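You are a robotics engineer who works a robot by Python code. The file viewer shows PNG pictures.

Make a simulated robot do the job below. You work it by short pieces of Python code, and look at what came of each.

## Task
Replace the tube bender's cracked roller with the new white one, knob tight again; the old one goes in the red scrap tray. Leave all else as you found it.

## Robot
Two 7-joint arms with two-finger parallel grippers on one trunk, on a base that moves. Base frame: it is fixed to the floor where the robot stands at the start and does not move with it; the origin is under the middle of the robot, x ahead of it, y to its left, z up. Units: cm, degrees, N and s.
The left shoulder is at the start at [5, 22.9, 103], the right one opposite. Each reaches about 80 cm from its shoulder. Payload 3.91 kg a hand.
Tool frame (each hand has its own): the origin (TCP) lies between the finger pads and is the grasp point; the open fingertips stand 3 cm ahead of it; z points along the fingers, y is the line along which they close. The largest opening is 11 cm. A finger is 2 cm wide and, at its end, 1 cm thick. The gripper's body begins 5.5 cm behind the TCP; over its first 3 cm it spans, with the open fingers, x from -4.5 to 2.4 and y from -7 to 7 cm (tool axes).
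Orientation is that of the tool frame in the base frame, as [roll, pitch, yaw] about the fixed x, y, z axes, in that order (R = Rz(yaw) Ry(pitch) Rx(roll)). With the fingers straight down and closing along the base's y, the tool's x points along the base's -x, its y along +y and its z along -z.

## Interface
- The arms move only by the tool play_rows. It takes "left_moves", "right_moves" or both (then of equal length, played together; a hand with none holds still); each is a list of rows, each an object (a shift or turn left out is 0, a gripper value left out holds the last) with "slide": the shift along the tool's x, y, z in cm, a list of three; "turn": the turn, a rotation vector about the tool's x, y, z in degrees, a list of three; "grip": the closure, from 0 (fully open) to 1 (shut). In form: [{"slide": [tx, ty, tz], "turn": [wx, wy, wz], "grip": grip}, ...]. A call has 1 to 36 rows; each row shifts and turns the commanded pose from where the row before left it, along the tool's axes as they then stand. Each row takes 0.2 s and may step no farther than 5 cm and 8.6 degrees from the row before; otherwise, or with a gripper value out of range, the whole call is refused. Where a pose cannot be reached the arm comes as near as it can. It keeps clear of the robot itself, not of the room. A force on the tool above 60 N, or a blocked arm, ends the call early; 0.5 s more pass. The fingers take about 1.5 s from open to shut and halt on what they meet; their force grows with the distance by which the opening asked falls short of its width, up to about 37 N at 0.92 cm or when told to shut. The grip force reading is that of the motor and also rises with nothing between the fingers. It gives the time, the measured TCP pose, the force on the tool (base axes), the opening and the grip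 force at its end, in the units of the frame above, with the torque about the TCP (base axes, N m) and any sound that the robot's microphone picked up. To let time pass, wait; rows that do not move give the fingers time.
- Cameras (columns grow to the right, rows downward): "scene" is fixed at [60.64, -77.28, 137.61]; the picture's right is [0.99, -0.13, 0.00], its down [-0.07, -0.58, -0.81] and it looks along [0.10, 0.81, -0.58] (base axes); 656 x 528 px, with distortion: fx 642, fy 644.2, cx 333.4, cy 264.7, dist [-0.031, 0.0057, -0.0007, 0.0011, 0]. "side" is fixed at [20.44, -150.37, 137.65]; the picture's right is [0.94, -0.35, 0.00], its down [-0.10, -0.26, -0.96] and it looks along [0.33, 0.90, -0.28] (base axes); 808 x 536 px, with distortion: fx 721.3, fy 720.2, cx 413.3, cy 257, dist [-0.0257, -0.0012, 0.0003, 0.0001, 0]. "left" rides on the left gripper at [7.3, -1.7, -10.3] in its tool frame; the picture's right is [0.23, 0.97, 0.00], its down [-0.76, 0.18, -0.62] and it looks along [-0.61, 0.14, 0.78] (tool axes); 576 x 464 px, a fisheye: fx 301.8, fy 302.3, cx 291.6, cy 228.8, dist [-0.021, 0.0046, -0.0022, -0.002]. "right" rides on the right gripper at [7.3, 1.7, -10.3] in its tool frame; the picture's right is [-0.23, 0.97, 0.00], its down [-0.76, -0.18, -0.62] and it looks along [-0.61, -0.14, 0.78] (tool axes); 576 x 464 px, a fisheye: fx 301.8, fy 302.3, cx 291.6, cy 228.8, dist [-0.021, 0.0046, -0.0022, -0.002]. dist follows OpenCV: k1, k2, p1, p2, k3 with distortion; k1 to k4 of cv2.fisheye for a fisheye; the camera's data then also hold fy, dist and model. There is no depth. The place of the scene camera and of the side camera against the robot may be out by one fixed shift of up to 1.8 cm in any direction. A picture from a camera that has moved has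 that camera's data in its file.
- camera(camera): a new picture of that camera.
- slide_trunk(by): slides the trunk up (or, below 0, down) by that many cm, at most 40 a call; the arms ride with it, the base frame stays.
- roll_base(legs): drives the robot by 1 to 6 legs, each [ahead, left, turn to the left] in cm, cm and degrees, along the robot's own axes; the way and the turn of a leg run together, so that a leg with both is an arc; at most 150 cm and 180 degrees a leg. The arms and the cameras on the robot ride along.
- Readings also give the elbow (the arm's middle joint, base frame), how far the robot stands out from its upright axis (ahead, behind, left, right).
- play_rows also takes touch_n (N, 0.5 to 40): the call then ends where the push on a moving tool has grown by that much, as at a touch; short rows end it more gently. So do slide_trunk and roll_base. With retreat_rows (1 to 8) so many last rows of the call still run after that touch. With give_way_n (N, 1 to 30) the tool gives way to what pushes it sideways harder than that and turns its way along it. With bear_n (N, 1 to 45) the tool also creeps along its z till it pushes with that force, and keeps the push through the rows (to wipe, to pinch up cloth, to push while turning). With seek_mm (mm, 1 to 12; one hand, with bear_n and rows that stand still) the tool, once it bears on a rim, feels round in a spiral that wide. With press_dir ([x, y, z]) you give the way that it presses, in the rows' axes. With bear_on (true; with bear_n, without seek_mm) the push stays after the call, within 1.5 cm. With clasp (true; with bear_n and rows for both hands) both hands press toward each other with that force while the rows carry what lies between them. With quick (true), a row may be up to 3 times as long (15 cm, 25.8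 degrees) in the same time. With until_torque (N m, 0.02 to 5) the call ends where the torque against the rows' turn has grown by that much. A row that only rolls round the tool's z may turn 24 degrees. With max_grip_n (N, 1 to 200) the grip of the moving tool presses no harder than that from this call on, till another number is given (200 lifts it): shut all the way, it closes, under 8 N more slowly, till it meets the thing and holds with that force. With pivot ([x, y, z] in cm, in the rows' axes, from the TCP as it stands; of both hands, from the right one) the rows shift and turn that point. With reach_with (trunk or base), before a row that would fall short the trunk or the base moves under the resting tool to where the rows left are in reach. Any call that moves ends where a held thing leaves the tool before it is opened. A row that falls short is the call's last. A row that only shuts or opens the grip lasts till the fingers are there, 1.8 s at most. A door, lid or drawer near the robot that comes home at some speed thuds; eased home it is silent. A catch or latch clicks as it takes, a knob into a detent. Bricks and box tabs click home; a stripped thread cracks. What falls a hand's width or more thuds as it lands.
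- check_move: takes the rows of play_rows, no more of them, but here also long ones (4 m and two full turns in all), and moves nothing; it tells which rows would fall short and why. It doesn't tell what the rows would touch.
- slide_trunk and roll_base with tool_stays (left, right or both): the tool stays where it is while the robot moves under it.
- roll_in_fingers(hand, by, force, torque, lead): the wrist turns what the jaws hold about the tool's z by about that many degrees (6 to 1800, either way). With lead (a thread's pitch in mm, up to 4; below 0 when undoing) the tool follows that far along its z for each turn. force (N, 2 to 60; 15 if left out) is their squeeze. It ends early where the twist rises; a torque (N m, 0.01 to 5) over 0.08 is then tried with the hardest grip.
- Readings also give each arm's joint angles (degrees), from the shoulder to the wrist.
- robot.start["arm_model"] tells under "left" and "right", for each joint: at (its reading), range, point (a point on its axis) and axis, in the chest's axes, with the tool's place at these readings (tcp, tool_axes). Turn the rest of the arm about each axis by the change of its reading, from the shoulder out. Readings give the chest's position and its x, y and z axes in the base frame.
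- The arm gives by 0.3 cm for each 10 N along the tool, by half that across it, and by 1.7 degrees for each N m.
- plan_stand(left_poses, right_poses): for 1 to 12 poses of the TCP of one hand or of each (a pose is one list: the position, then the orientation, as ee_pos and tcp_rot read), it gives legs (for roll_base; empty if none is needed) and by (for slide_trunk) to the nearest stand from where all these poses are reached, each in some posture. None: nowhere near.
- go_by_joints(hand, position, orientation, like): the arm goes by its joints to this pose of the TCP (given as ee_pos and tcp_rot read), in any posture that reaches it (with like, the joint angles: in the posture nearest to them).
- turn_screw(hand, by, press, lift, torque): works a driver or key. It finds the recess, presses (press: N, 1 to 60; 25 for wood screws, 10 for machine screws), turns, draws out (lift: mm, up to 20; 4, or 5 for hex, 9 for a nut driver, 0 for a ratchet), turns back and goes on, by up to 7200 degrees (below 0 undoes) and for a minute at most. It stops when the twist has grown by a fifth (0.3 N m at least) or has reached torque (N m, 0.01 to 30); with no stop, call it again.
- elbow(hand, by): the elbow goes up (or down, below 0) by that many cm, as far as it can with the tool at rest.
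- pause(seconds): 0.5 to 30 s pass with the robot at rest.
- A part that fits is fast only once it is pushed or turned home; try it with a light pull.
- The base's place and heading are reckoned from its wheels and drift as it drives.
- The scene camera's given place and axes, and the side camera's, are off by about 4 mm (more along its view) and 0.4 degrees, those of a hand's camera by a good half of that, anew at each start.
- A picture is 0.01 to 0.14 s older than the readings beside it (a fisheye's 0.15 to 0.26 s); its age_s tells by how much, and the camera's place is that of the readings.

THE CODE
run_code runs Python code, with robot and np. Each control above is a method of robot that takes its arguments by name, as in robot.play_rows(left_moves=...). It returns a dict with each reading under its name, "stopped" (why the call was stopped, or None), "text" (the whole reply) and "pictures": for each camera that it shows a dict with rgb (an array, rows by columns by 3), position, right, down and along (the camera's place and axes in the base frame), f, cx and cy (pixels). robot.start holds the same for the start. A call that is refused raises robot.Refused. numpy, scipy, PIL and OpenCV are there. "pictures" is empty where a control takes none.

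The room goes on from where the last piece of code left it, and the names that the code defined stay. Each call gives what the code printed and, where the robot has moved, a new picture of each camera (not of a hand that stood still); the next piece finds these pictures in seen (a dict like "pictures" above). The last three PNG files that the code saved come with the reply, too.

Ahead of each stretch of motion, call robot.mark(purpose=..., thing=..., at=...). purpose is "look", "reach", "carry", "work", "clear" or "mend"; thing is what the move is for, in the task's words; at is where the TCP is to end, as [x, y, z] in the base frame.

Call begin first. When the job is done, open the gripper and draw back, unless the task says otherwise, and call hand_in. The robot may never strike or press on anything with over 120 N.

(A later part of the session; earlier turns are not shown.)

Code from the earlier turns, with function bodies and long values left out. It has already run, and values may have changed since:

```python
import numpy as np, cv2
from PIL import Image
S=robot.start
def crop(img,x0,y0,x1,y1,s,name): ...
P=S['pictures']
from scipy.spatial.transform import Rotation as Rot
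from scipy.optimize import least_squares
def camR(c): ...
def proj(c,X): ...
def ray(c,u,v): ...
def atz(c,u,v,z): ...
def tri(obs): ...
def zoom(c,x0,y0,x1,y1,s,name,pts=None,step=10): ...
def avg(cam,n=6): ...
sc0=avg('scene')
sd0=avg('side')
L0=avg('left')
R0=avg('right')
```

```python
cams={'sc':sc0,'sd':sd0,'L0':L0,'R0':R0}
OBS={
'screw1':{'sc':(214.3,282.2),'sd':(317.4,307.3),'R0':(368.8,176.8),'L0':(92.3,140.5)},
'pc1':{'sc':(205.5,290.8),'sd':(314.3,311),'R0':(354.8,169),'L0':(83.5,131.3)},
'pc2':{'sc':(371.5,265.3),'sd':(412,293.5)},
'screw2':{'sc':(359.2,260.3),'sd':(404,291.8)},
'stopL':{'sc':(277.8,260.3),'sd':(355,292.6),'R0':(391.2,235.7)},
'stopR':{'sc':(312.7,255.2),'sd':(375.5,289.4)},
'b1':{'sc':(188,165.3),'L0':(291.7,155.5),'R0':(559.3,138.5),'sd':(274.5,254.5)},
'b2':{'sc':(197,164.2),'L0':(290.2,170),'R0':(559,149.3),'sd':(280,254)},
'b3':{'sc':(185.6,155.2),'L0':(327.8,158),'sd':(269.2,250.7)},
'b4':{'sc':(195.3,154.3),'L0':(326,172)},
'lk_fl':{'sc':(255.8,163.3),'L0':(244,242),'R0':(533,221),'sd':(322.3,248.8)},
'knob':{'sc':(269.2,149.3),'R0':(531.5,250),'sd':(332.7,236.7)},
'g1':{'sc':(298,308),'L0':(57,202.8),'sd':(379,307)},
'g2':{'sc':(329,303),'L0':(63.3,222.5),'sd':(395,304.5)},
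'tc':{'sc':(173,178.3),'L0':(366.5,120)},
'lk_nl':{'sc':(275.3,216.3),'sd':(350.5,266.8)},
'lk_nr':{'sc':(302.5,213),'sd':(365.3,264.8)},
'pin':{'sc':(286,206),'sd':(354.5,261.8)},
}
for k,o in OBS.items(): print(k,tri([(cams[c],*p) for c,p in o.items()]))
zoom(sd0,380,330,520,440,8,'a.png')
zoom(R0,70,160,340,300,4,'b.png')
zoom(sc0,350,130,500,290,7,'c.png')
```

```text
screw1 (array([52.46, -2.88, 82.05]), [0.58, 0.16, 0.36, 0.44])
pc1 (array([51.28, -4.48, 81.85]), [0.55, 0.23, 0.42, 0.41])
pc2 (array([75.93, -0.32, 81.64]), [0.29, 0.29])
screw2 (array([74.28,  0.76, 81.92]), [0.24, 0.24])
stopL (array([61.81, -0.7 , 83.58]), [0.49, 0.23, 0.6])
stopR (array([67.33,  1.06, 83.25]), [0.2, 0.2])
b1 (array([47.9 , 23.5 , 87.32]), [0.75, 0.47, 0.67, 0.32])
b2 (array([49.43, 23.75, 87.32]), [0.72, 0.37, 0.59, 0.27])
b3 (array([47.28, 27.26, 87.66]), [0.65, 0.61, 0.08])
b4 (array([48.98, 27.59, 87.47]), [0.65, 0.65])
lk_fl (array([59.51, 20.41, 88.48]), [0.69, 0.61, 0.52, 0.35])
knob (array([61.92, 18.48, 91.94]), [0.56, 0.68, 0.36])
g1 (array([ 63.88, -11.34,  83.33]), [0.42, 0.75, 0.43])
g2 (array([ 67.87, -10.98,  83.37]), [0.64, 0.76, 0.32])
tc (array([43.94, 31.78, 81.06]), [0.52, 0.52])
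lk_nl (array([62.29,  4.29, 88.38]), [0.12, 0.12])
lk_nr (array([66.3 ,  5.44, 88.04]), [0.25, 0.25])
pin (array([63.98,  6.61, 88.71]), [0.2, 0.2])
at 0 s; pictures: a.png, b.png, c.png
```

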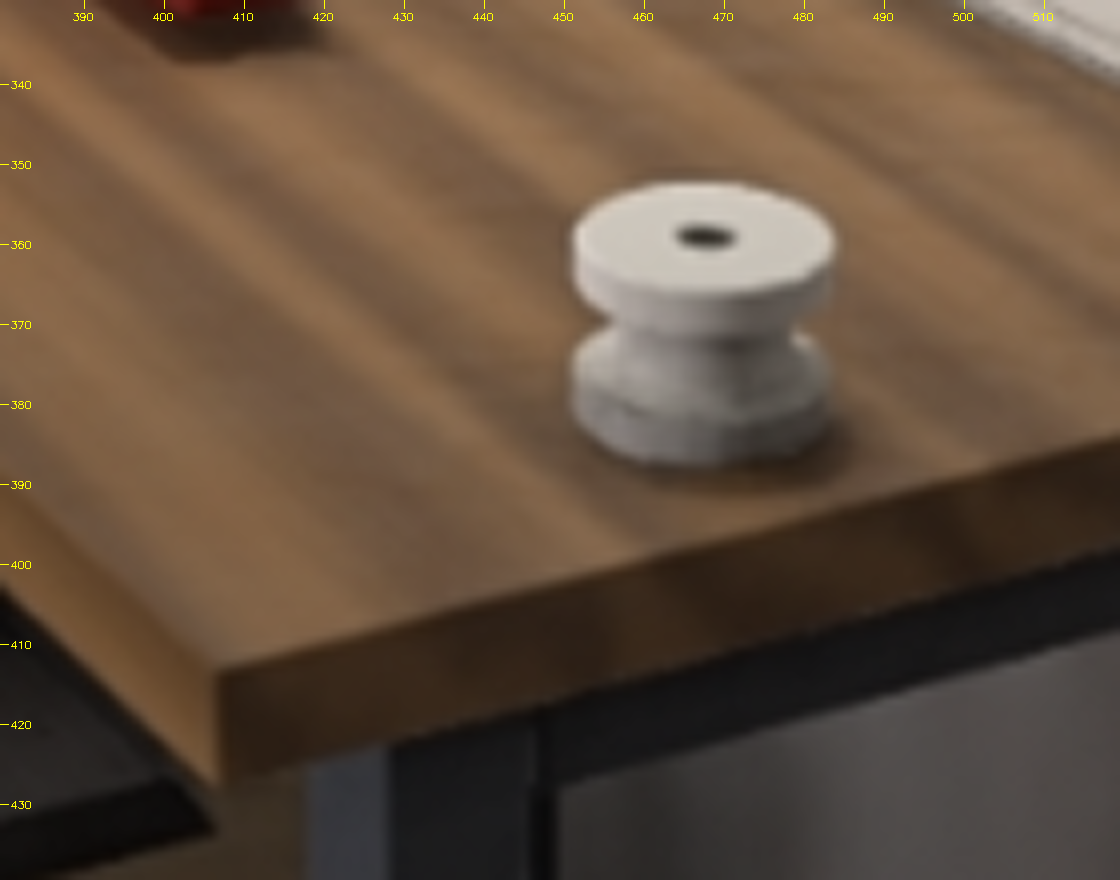

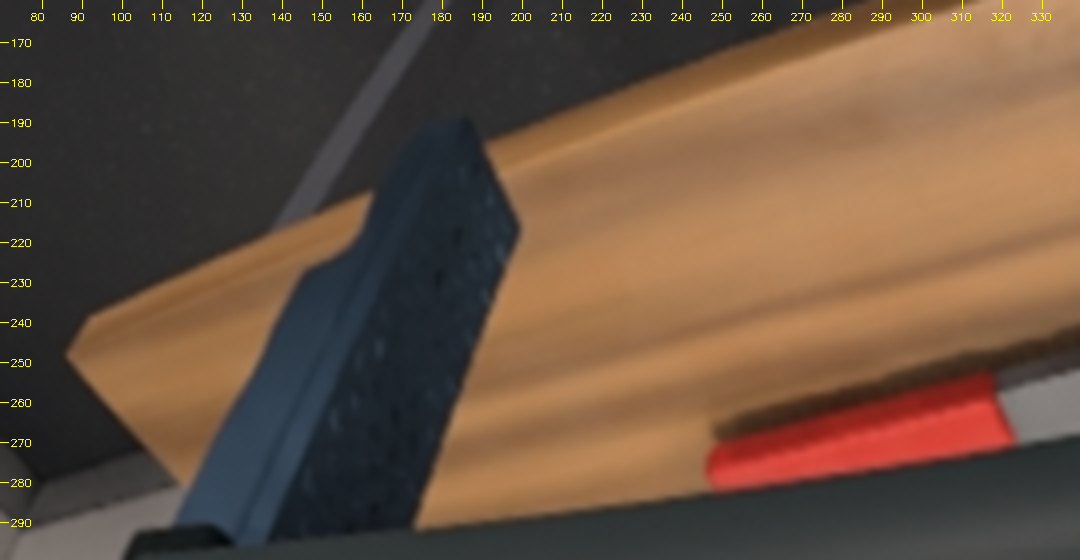

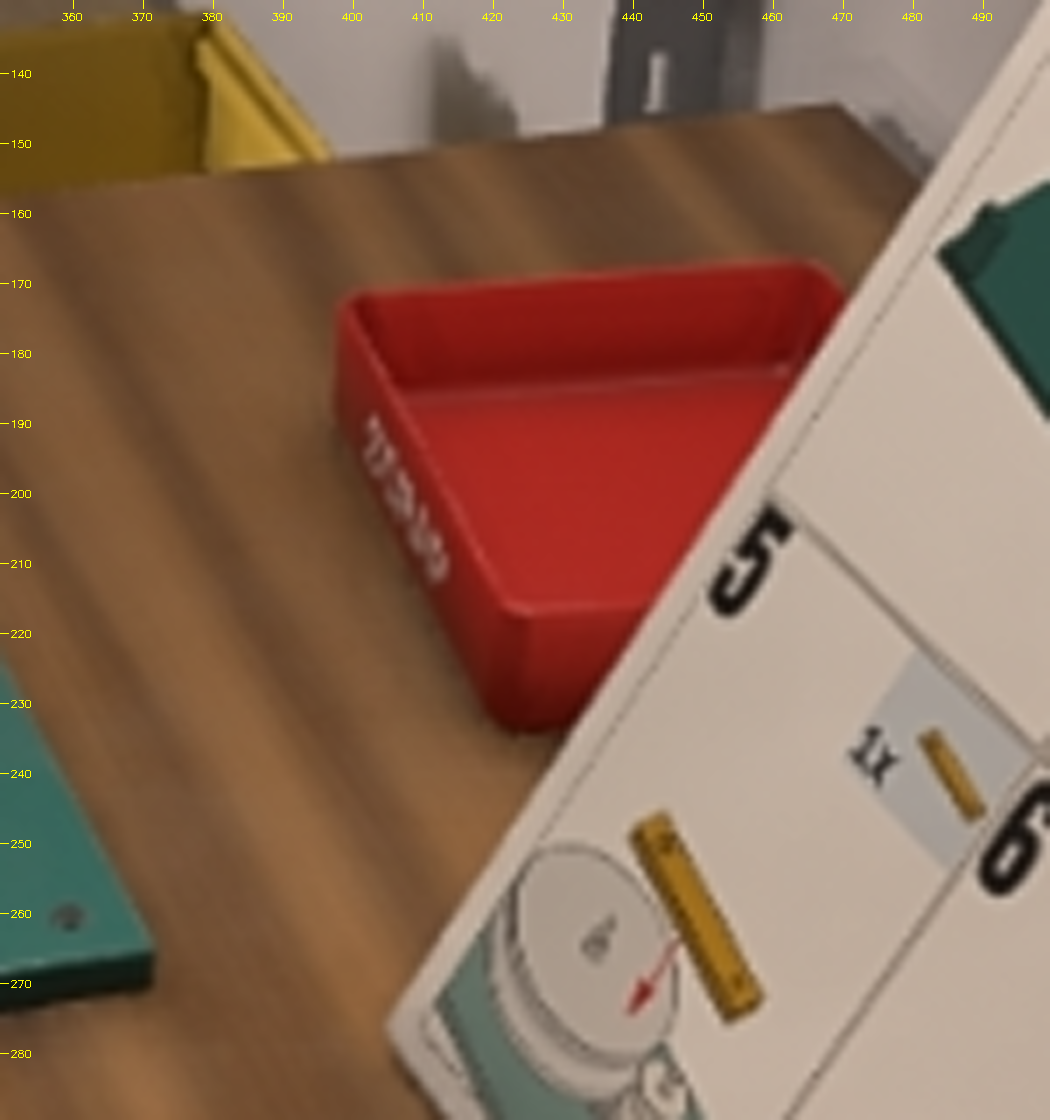

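```python
OBS['tc2']={'sd':(406.5,413.7),'R0':(86,248)}
OBS['tc2b']={'sd':(406.7,427.5),'R0':(91.5,239)}
OBS['sh_bl']={'sc':(404.7,276.2),'sd':(434.8,297.5)}
OBS['sh_tl']={'sc':(524.5,91.3),'sd':(487.5,179.8)}
OBS['sh_br']={'sc':(589,523),'sd':(563.3,361)}
OBS['hole']={'sc':(388,527),'sd':(467.6,359)}
del OBS['hole']
camtype={'sc':'sc','sd':'sd','L0':'L','R0':'R'}
def adj(c,p):
    # p: shift(3) in base axes for fixed cams / camera axes for hand cams, rotvec(3, deg, camera axes)
    d=dict(c); R=camR(c)
    d['position']=np.array(c['position'])+(p[:3] if c['model']!='fisheye' else R.T@p[:3])
    R2=Rot.from_rotvec(np.radians(p[3:6])).as_matrix()@R
    d['right'],d['down'],d['along']=R2
    return d
TY=['sc','sd','L','R']
def bundle(OBS,extra=None,verbose=True):
    names=list(OBS)
    X0=np.concatenate([tri([(cams[c],*p) for c,p in OBS[k].items()])[0] for k in names])
    def unpack(v):
        sh=v[:3]; pr={t:v[3+6*i:9+6*i].copy() for i,t in enumerate(TY)}
        raw={t:pr[t].copy() for t in TY}
        for t in('sc','sd'): pr[t][:3]+=sh
        return sh,pr,raw,dict(zip(names,v[27:].reshape(-1,3)))
    def f(v):
        sh,pr,raw,X=unpack(v); r=list(sh/1.0)
        for t in TY:
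            s=(0.35,0.35) if t in('sc','sd') else (0.18,0.2)
            r+=list(raw[t][:3]/s[0])+list(raw[t][3:]/s[1])
        cc={n:adj(c,pr[camtype[n]]) for n,c in cams.items()}
        for k in names:
            for c,p in OBS[k].items(): r+=list((proj(cc[c],X[k])[0]-p)/0.5)
        if extra: r+=list(extra(X))
        return np.array(r)
    s=least_squares(f,np.concatenate([np.zeros(27),X0]),loss='soft_l1',f_scale=2)
    sh,pr,raw,X=unpack(s.x)
    cc={n:adj(c,pr[camtype[n]]) for n,c in cams.items()}
    if verbose:
        print('shift',sh.round(2)); [print(t,pr[t].round(2)) for t in TY]
        for k in names: print(k,X[k].round(2),{c:(proj(cc[c],X[k])[0]-p).round(1).tolist() for c,p in OBS[k].items()})
    return pr,X,cc
def ex(X):
    z=lambda k:X[k][2]
    return np.array([z('pc1')-z('pc2'),z('screw1')-z('screw2'),z('stopL')-z('stopR'),z('b1')-z('b2'),z('b1')-z('b3'),z('b1')-z('b4'),z('lk_fl')-z('lk_nl'),z('lk_fl')-z('lk_nr'),z('g1')-z('g2'),z('tc')-z('tc2'),z('sh_bl')-z('sh_br')])/0.05
pr,X,cc=bundle(OBS,ex)
```

```text
shift [-0.65  0.26 -0.89]
sc [-0.76  0.41 -1.06  0.14 -0.12  0.18]
sd [-0.61  0.13 -0.82  0.06 -0.22 -0.13]
L [-0.03  0.04  0.04  0.16 -0.03  0.04]
R [-0.   -0.01 -0.05 -0.12 -0.06  0.  ]
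screw1 [52.45 -3.07 81.44] {'sc': [0.1, -0.0], 'sd': [0.3, -0.6], 'R0': [-0.3, -0.3], 'L0': [0.2, -0.0]}
pc1 [51.24 -4.67 81.22] {'sc': [0.0, 0.2], 'sd': [-0.3, -0.2], 'R0': [-0.1, 0.5], 'L0': [0.4, -0.4]}
pc2 [75.3  -1.44 81.22] {'sc': [-0.2, 0.0], 'sd': [0.2, -0.2]}
screw2 [73.67 -0.28 81.44] {'sc': [0.0, 0.1], 'sd': [-0.0, -0.1]}
stopL [61.65 -0.77 82.83] {'sc': [0.1, -0.0], 'sd': [-0.2, 0.1], 'R0': [-0.0, 0.0]}
stopR [66.77 -0.12 82.82] {'sc': [-0.0, 0.1], 'sd': [-0.0, -0.1]}
b1 [47.86 23.59 86.59] {'sc': [-0.2, -0.1], 'L0': [-0.2, 0.0], 'R0': [0.4, 0.5], 'sd': [-0.4, 0.3]}
b2 [49.45 23.83 86.59] {'sc': [0.2, -0.2], 'L0': [0.1, -0.7], 'R0': [-0.0, 0.4], 'sd': [0.3, -0.1]}
b3 [47.25 27.28 86.61] {'sc': [-0.2, 0.4], 'L0': [0.1, 0.2], 'sd': [-0.1, 0.5]}
b4 [48.89 27.57 86.58] {'sc': [-0.3, 0.2], 'L0': [0.0, 0.2]}
lk_fl [59.49 20.44 87.83] {'sc': [0.7, -0.1], 'L0': [-0.4, 0.1], 'R0': [0.5, -1.7], 'sd': [0.2, -0.1]}
knob [61.71 18.35 91.26] {'sc': [0.0, -0.3], 'R0': [-0.2, -0.2], 'sd': [0.1, 0.0]}
g1 [ 63.7  -11.72  82.75] {'sc': [0.3, -0.3], 'L0': [-0.4, 0.3], 'sd': [-0.7, 0.7]}
g2 [ 67.74 -11.29  82.77] {'sc': [-0.6, 0.2], 'L0': [0.3, 0.4], 'sd': [0.5, 0.2]}
tc [43.85 31.96 79.94] {'sc': [0.1, -0.1], 'L0': [-0.0, -0.1]}
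lk_nl [61.76  3.14 87.84] {'sc': [0.3, 0.1], 'sd': [-0.4, 0.0]}
lk_nr [65.68  3.65 87.82] {'sc': [-0.3, -0.0], 'sd': [0.5, -0.3]}
pin [63.42  5.12 88.3 ] {'sc': [-0.0, -0.0], 'sd': [0.1, 0.0]}
tc2 [ 55.25 -52.54  79.94] {'sd': [0.1, -0.1], 'R0': [-0.0, -0.2]}
tc2b [ 55.22 -52.59  77.46] {'sd': [-0.1, 0.0], 'R0': [0.0, 0.1]}
sh_bl [79.96 -3.56 80.35] {'sc': [0.3, 0.2], 'sd': [-0.6, -0.2]}
sh_tl [ 94.4   -0.79 106.62] {'sc': [-0.2, -0.1], 'sd': [0.4, 0.1]}
sh_br [ 89.11 -44.81  80.35] {'sc': [-0.0, -0.0], 'sd': [0.1, 0.0]}
at 0 s; pictures: none, as the robot has not moved
```

```python
sc=cc['sc'];sd=cc['sd']
def circ(c,r,z,n=60):
    a=np.linspace(0,2*np.pi,n,endpoint=False); return np.stack([c[0]+r*np.cos(a),c[1]+r*np.sin(a),np.full(n,z)],1)
for z in (83.6,84,84.4):
    print(z,atz(sd,467.6,359,z).round(2),np.linalg.norm(atz(sd,451.2,360,z)-atz(sd,484,359.5,z)).round(2),atz(sc,389,506,z).round(2))
print('bottom front',atz(sd,467,387.3,80).round(2))
for z in (83,83.5,84):
  print('tray',z,[atz(sc,*p,z).round(1) for p in [(398,172),(423,217),(468,166.5)]],atz(sd,412.5,253.5,z).round(1))
print('tray bottom',atz(sc,423,234,80).round(1),atz(sc,397.5,188,80).round(1))
print('table far',atz(sc,469,144.3,80).round(1),atz(sd,675,343.5,80).round(1))
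print('knob lobes',[atz(sc,*p,91.26).round(2) for p in [(254.3,148.5),(267,142.5),(281,144),(284.5,152),(271.5,156.5),(257,154.5)]])
print('former',[atz(sc,*p,86.6).round(2) for p in [(210.7,182),(330.6,175),(265,205.5),(285,149.3)]])
print('old roller',[atz(sc,*p,86.5).round(2) for p in [(267.5,217),(305.3,216),(287,225.5)]])
for k in ('right','left'): print(robot.start[k+'_ee_pos'])
zoom(sc0,340,490,440,528,10,'a.png')
zoom(sc0,410,230,510,380,8,'b.png')
zoom(sc0,480,140,656,380,6,'c.png')
```

```text
83.6 [ 69.79 -44.12  83.6 ] 5.79 [ 69.65 -42.59  83.6 ]
84 [ 69.41 -44.92  84.  ] 5.75 [ 69.57 -42.85  84.  ]
84.4 [ 69.04 -45.72  84.4 ] 5.7 [ 69.5  -43.11  84.4 ]
bottom front [ 68.17 -47.58  80.  ]
tray 83 [array([84.5, 23.6, 83. ]), array([85.3,  8.1, 83. ]), array([97.6, 24.2, 83. ])] [84.9 24.1 83. ]
tray 83.5 [array([84.2, 22.6, 83.5]), array([85. ,  7.3, 83.5]), array([97.2, 23.2, 83.5])] [84.3 22.5 83.5]
tray 84 [array([84. , 21.7, 84. ]), array([84.8,  6.5, 84. ]), array([96.9, 22.3, 84. ])] [83.7 20.8 84. ]
tray bottom [85.4  7.7 80. ] [84.5 23.2 80. ]
table far [102.8  39.4  80. ] [114.7 -44.9  80. ]
knob lobes [array([59.33, 18.81, 91.26]), array([61.46, 20.81, 91.26]), array([63.71, 19.97, 91.26]), array([64.08, 16.95, 91.26]), array([61.95, 15.59, 91.26]), array([59.7 , 16.58, 91.26])]
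former [array([51.92, 17.08, 86.6 ]), array([71.53, 17.11, 86.6 ]), array([60.38,  8.53, 86.6 ]), array([64.68, 27.67, 86.6 ])]
old roller [array([60.62,  5.3 , 86.5 ]), array([66.23,  4.9 , 86.5 ]), array([63.34,  2.59, 86.5 ])]
[40.35, -10.15, 103.58]
[42.61, 22.22, 104.38]
at 0 s; pictures: a.png, b.png, c.png
```

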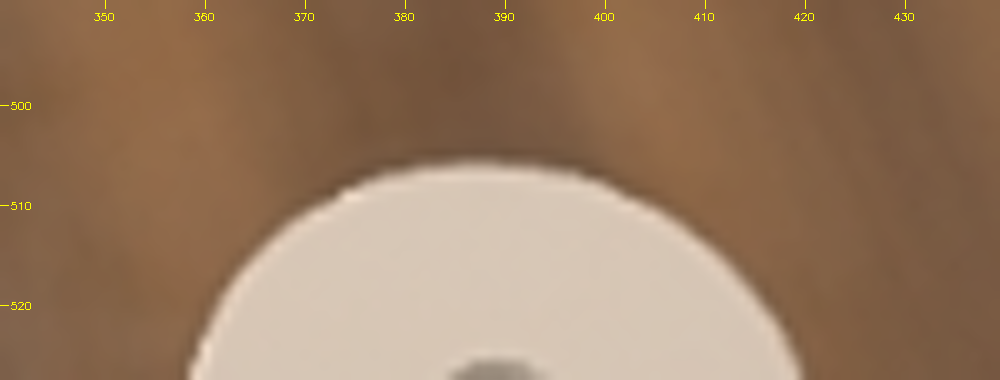

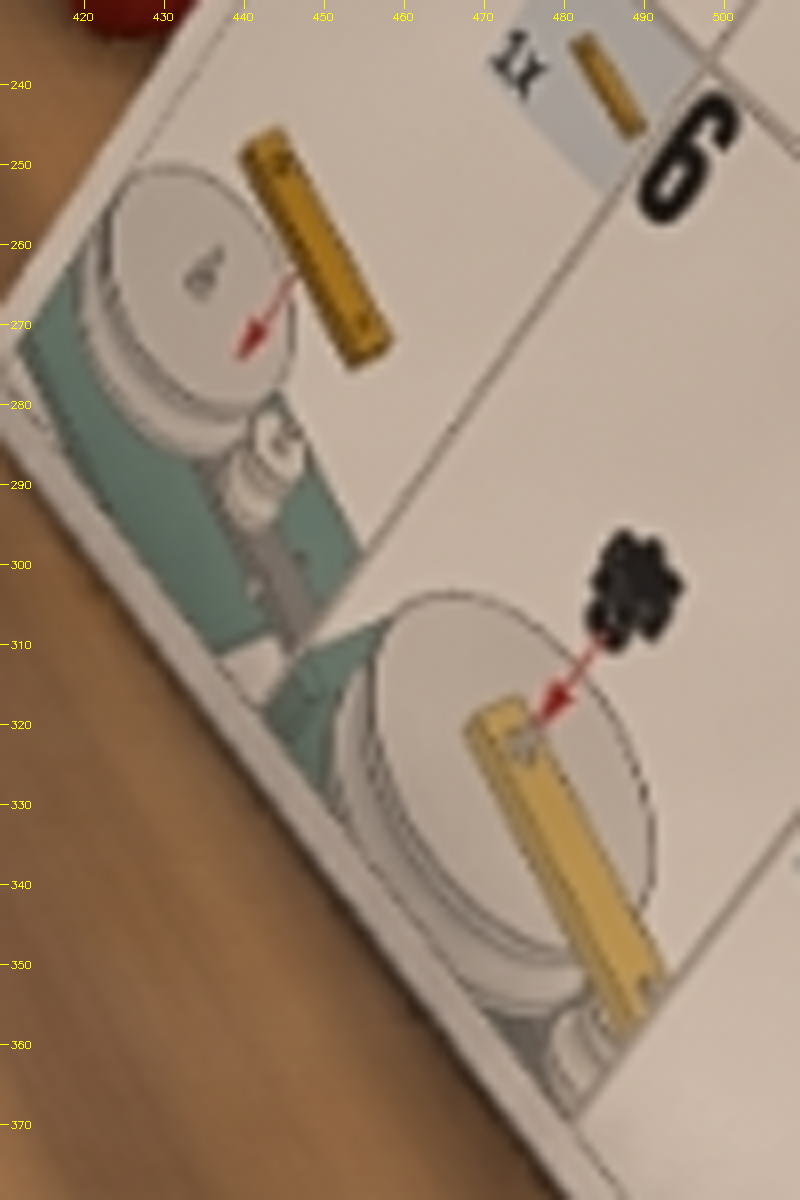

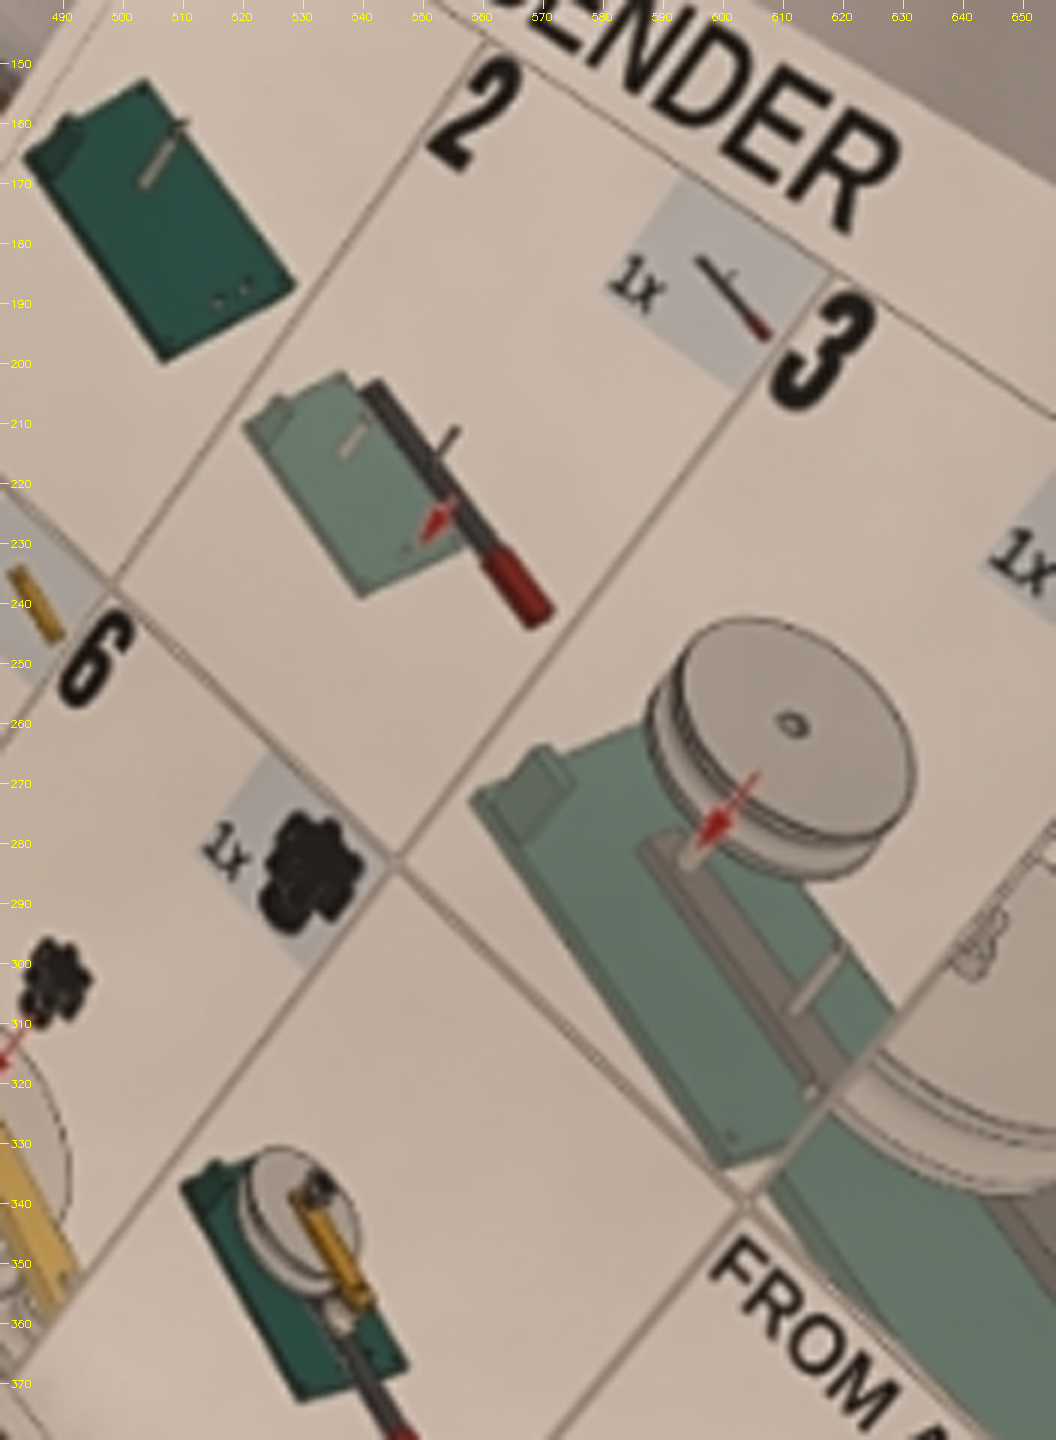

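```python
zoom(sd0,0,240,460,536,2.6,'a.png',step=20)
zoom(sd0,180,0,460,260,4,'b.png',step=20)
zoom(sc0,190,0,490,170,4,'c.png',step=20)
print('knee',tri([(sc,48,420),(sd,168,465)]))
```

```text
knee (array([17.34,  9.21, 42.37]), [0.53, 0.53])
at 0 s; pictures: a.png, b.png, c.png
```

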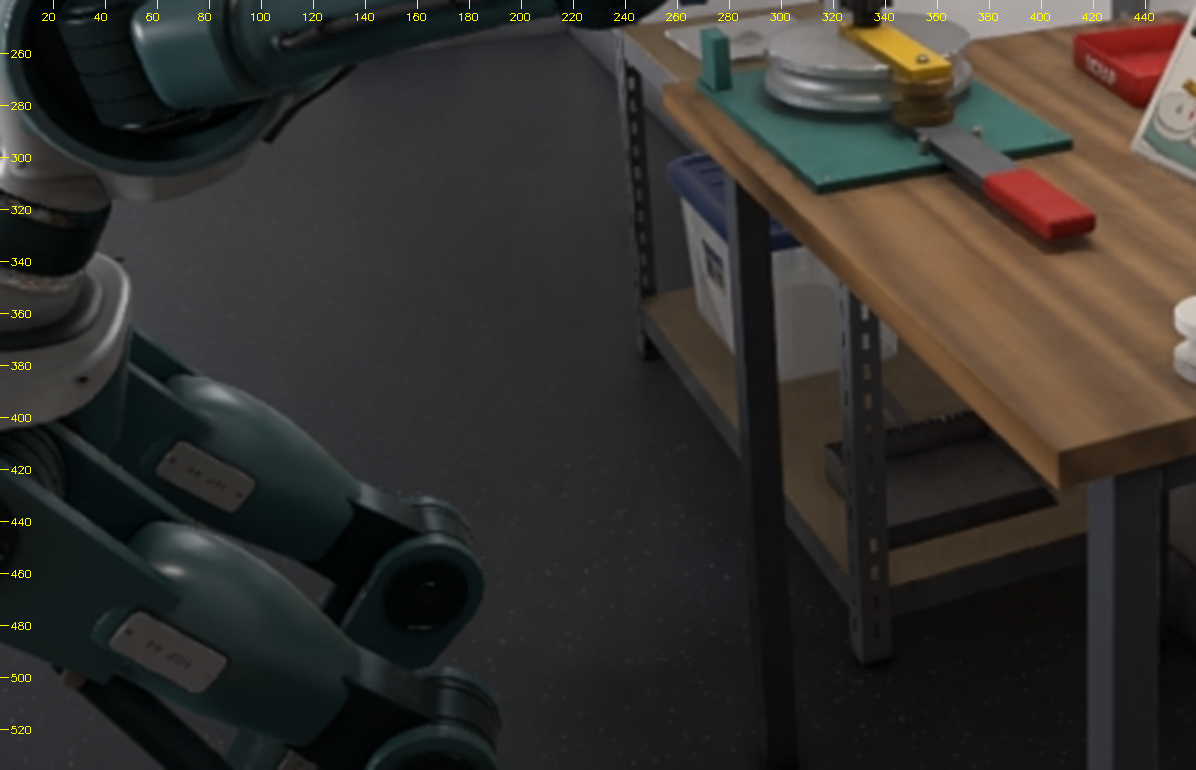

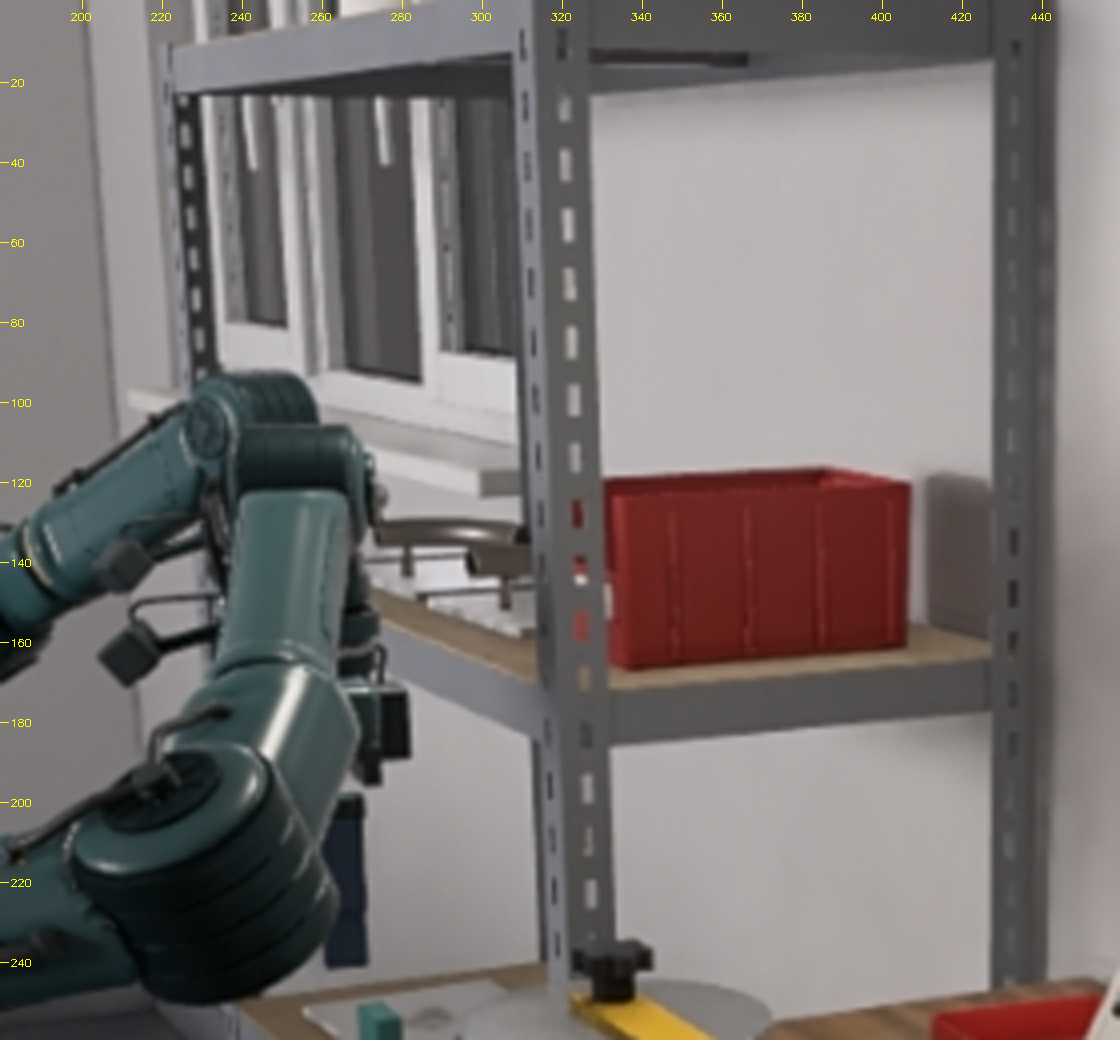

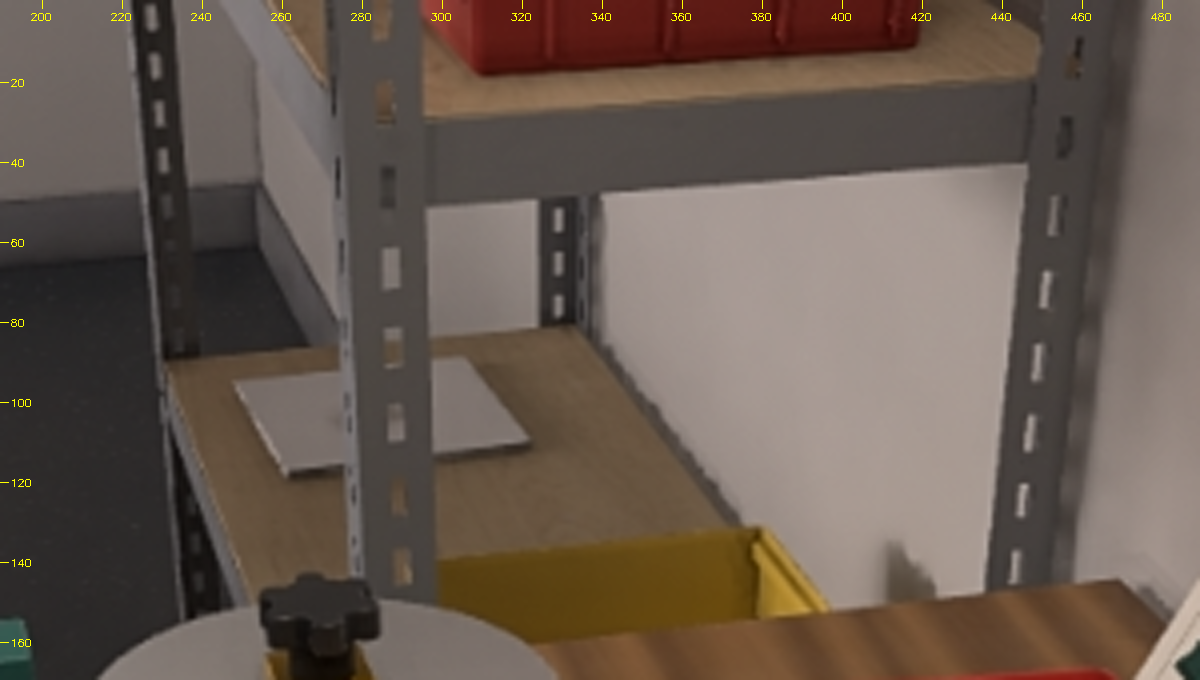

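```python
print('shelf',tri([(sc,297,51),(sd,331.8,186)]),tri([(sc,446.5,40),(sd,427.3,177.5)]),atz(sd,333,494,0).round(1))
def Rof(rpy): return Rot.from_euler('xyz',rpy,degrees=True).as_matrix()
def rpy(R): return Rot.from_matrix(R).as_euler('xyz',degrees=True)
Rdown=Rof([180,0,180])
def Rt(yaw=0,tilt=0,tdir=None):
    # yaw about base z; tilt: fingers lean towards direction tdir (default: yaw)
    R=Rot.from_euler('z',yaw,degrees=True).as_matrix()@Rdown
    if tdir is None: tdir=yaw
    ax=np.array([np.sin(np.radians(tdir)),-np.cos(np.radians(tdir)),0])
    return Rot.from_rotvec(ax*np.radians(tilt)).as_matrix()@R
print(Rt(0,30)[:,2])
AM=robot.start['arm_model']
def fk(h,q):
    m=AM[h]; pts=[np.array(p,float) for p in m['point']]; ax=[np.array(a,float) for a in m['axis']]
    R=np.eye(3);t=np.zeros(3); out=[]
    for i in range(7):
        out.append(R@pts[i]+t)
        Ri=Rot.from_rotvec(ax[i]/np.linalg.norm(ax[i])*np.radians(q[i]-m['at'][i])).as_matrix()
        t=R@(pts[i]-Ri@pts[i])+t; R=R@Ri
    return R@np.array(m['tcp'])+t,R@np.array(m['tool_axes']).T,out
def ik(h,p,R,q0,chest=(0,0,103),hd=0):
    Rc=Rot.from_euler('z',hd,degrees=True).as_matrix(); p=Rc.T@(np.array(p)-chest);R=Rc.T@R
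    rg=np.array(AM[h]['range']); q0=np.clip(q0,rg[:,0]+.1,rg[:,1]-.1)
    def f(q):
        a,b,_=fk(h,q); return np.concatenate([a-p,20*Rot.from_matrix(b@R.T).as_rotvec(),0.002*(q-q0)])
    s=least_squares(f,q0,bounds=(rg[:,0],rg[:,1])); a,b,o=fk(h,s.x)
    return s.x.round(0),round(float(np.linalg.norm(s.fun[:6])),2),(Rc@o[3]+chest).round(0)
pose=lambda p,R:[*map(float,p),*map(float,rpy(R))]
Lp=[pose([61.7,18.3,91],Rt(7.5)),pose([61.7,18.3,98],Rt(7.5)),pose([62.5,11.7,89.5],Rt(97.5)),pose([89,15,86],Rt(0,0))]
Rp=[pose([63.4,5.1,87],Rt(97.5)),pose([69.4,-45.3,84.5],Rt(97.5)),pose([63.4,5.1,95],Rt(97.5))]
print(robot.plan_stand(left_poses=Lp,right_poses=Rp)['text'])
print(robot.plan_stand(left_poses=Lp[:3],right_poses=Rp)['text'])
print(robot.plan_stand(left_poses=Lp[:3],right_poses=Rp+[pose([89,15,86],Rt(97.5))])['text'])
```

```text
shelf (array([68.38, 44.01, 98.87]), [0.13, 0.13]) (array([97.96, 46.44, 99.09]), [0.01, 0.01]) [65.3 44.   0. ]
[ 5.00000000e-01  1.22464680e-16 -8.66025404e-01]
legs: [[30.0, 0.0, 0.0], [0.0, 0.0, -15.0]]
by: -10.0
legs: [[22.5, 0.0, 0.0]]
by: 0.0
legs: [[30.0, 0.0, 0.0], [0.0, 0.0, 30.0]]
by: 0.0
at 0 s; pictures: scene, side
```

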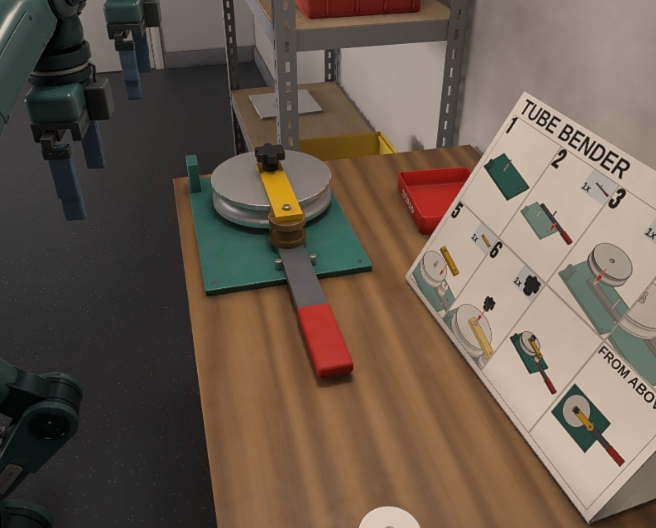

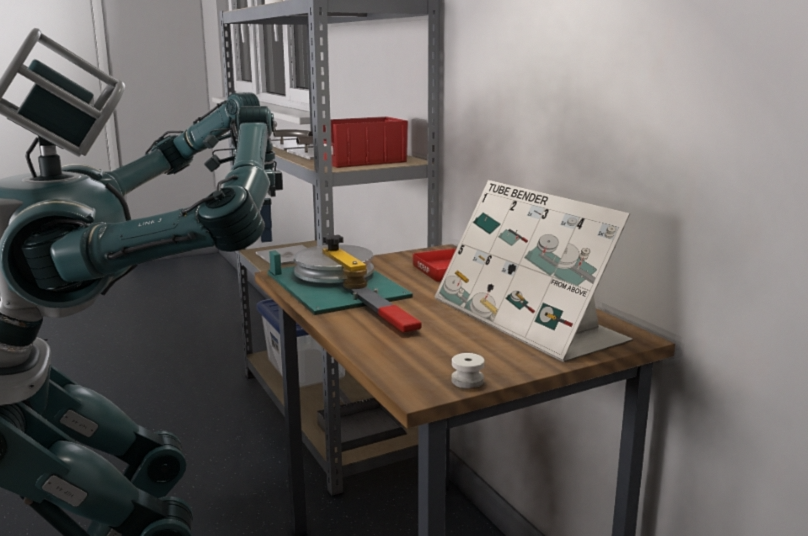

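```python
print('box',[atz(cc['R0'],*p,z).round(0) for p,z in [((158,77),0),((70,154),0),((110,0),0)]])
print('legs',atz(cc['R0'],212,121,0).round(0),atz(cc['R0'],400,57,0).round(0))
qL=robot.start['left_joint angles'];qR=robot.start['right_joint angles']
for st in [(29,-8,20),(27,-7,15)]:
    ch=np.array([st[0]-.4,st[1],103]);hd=st[2];print(st)
    for n,p,R in [('knob',[61.7,18.3,91.8],Rt(-22)),('down',[78,18,84],Rt(-22)),('link',[62.5,11.7,89.8],Rt(-82.5)),('park',[54,28,100],Rt(-82.5))]:
        print(' L',n,ik('left',p,R,np.array(qL),ch,hd))
    for n,p,R in [('old',[63.4,5.1,86],Rt(-82.5)),('tray',[89,13,85],Rt(-82.5)),('tray',[89,13,85],Rt(-82.5,15,40)),('tray',[89,13,85],Rt(-50,15,40)),('new',[69.4,-45.3,83.7],Rt(-82.5))]:
        print(' R',n,ik('right',p,R,np.array(qR),ch,hd))
```

```text
box [array([ 36., -63.,   0.]), array([  51., -125.,    0.]), array([ -5., -72.,   0.])]
legs [ 61. -47.   0.] [51. 29.  0.]
(29, -8, 20)
 L knob (array([  93.,   39.,  -79.,  113.,   97., -101.,   32.]), 0.0, array([ 43.,  41., 105.]))
 L down (array([ 89.,  17., -88.,  69.,  88., -91.,  10.]), 0.0, array([ 51.,  32., 102.]))
 L link (array([  91.,   29.,  -80.,  111.,   94., -100.,  -19.]), 0.0, array([ 47.,  37., 104.]))
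 L park (array([  96.,   59.,  -65.,  117.,  108., -115.,  -39.]), 0.0, array([ 33.,  45., 106.]))
 R old (array([ 86.,  16., -83., 106., -92.,  97.,  13.]), 0.0, array([ 72., -24., 101.]))
 R tray (array([ 91., -17., -88.,   8., -92.,  88., -53.]), 1.29, array([ 65.,  -8., 103.]))
 R tray (array([  88.,    1.,  -85.,   44., -101.,   79.,  -34.]), 0.0, array([ 70., -16., 102.]))
 R tray (array([  89.,    1.,  -86.,   44., -100.,   78.,  -66.]), 0.0, array([ 70., -16., 102.]))
 R new (array([ 92., 111., -92., 122., -91.,  90., -67.]), 0.0, array([ 43., -59., 103.]))
(27, -7, 15)
 L knob (array([  93.,   43.,  -79.,  113.,   97., -101.,   34.]), 0.0, array([ 44.,  42., 105.]))
 L down (array([ 89.,  21., -88.,  69.,  88., -91.,  11.]), 0.0, array([ 52.,  33., 102.]))
 L link (array([  91.,   32.,  -80.,  111.,   94., -100.,  -18.]), 0.0, array([ 48.,  38., 104.]))
 L park (array([  97.,   62.,  -65.,  118.,  109., -115.,  -36.]), 0.0, array([ 34.,  46., 106.]))
 R old (array([ 87.,  12., -83., 101., -92.,  97.,   6.]), 0.0, array([ 68., -24., 102.]))
 R tray (array([ 91., -20., -87.,   8., -93.,  84., -55.]), 3.42, array([ 62.,  -9., 103.]))
 R tray (array([ 90., -15., -88.,  17., -94.,  76., -50.]), 0.01, array([ 63., -11., 103.]))
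 R tray (array([ 90., -15., -88.,  17., -94.,  76., -83.]), 0.01, array([ 63., -11., 103.]))
 R new (array([ 89.,  99., -90., 114., -90.,  89., -68.]), 0.0, array([ 42., -58., 103.]))
at 0 s; pictures: none, as the robot has not moved
```

```python
def arc(cur,tgt):
    th=np.radians(tgt[2]-cur[2]); c=np.radians(cur[2])
    d=np.array([[np.cos(c),np.sin(c)],[-np.sin(c),np.cos(c)]])@(np.array(tgt[:2])-cur[:2])
    V=np.array([[np.sin(th),-(1-np.cos(th))],[1-np.cos(th),np.sin(th)]])/th
    a=np.linalg.solve(V,d); return [float(a[0]),float(a[1]),float(np.degrees(th))]
leg=arc(robot.start['robot x, y, heading'],(29,-8,20));print(leg)
robot.mark(purpose='reach',thing="the tube bender's knob",at=[61.4,27.5,104.4])
r=robot.roll_base(legs=[leg]);print(r['text'])
```

```text
[26.99031597743765, -13.066081965224756, 19.8]
clock: 2.1
left_ee_pos: [61.59, 26.82, 104.36]
left_tcp_rot: [-180.0, 0.0, -160.4]
left_ft_force: [-0.4, 0.0, -0.3]
left_moment: [-0.03, -0.03, 0.01]
left_width: 11.02
left_gripper_force: 0.0
left_joint angles: [106.6, 46.4, -74.1, 98.8, 107.1, -115.2, 57.9]
left_elbow: [39.27, 42.03, 109.96]
right_ee_pos: [70.58, -4.43, 103.57]
right_tcp_rot: [179.9, 0.0, -160.4]
right_ft_force: [0.3, -0.4, -0.5]
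right_moment: [0.02, 0.01, 0.01]
right_width: 10.99
right_gripper_force: 0.0
right_joint angles: [103.4, 29.0, -70.2, 99.7, -72.6, 113.3, -103.6]
right_elbow: [71.53, -31.6, 110.38]
trunk travel left (down, up): [-25.0, 25.3]
robot x, y, heading: [29.25, -8.64, 19.7]
stands out: [47.2, 29.5, 50.9, 42.9]
chest position: [29.11, -8.41, 103.09]
chest axes: [[0.942, 0.3357, 0.0003], [-0.3357, 0.942, 0.0], [-0.0003, -0.0001, 1.0]]
at 2 s; pictures: scene, right, left, side
```

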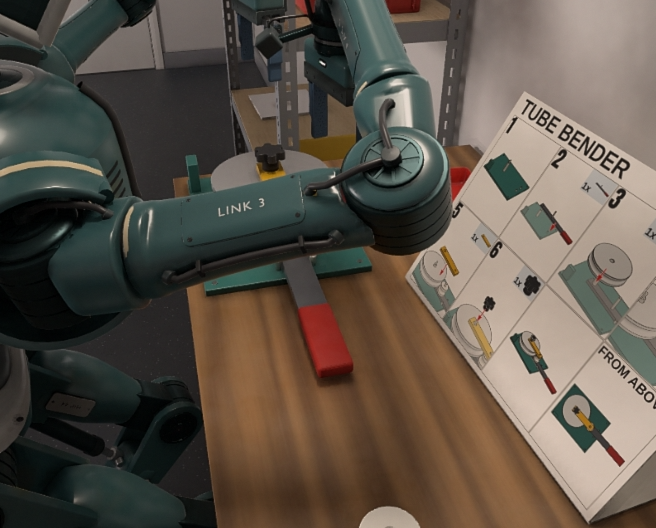

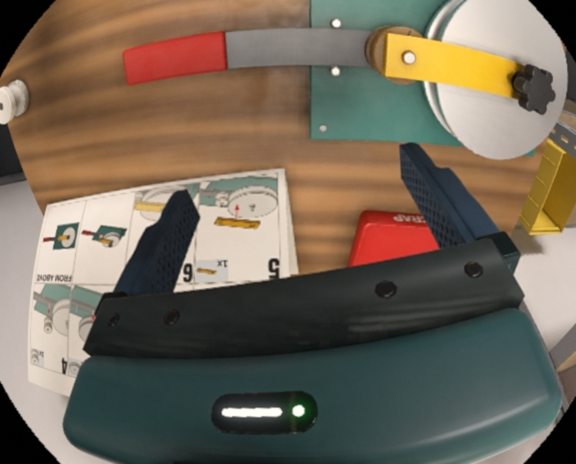

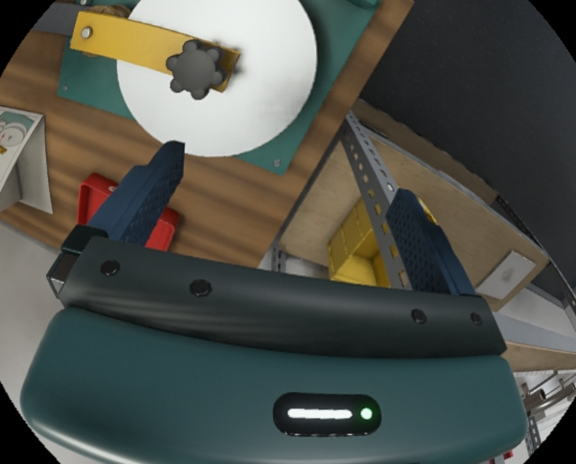

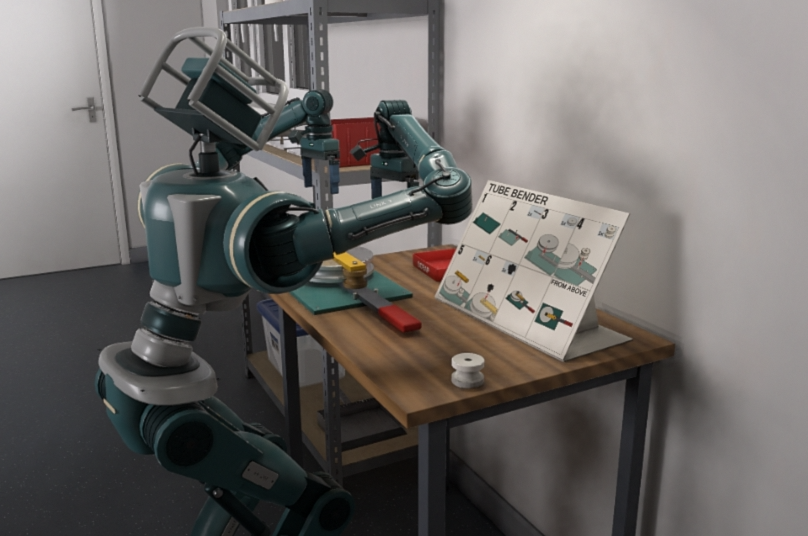

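```python
L1=avg('left');R1=avg('right')
zoom(L1,50,0,260,115,6,'a.png')
zoom(R1,300,0,440,145,8,'b.png')
zoom(R1,470,40,576,130,10,'c.png')
```

```text
at 2 s; pictures: a.png, b.png, c.png
```

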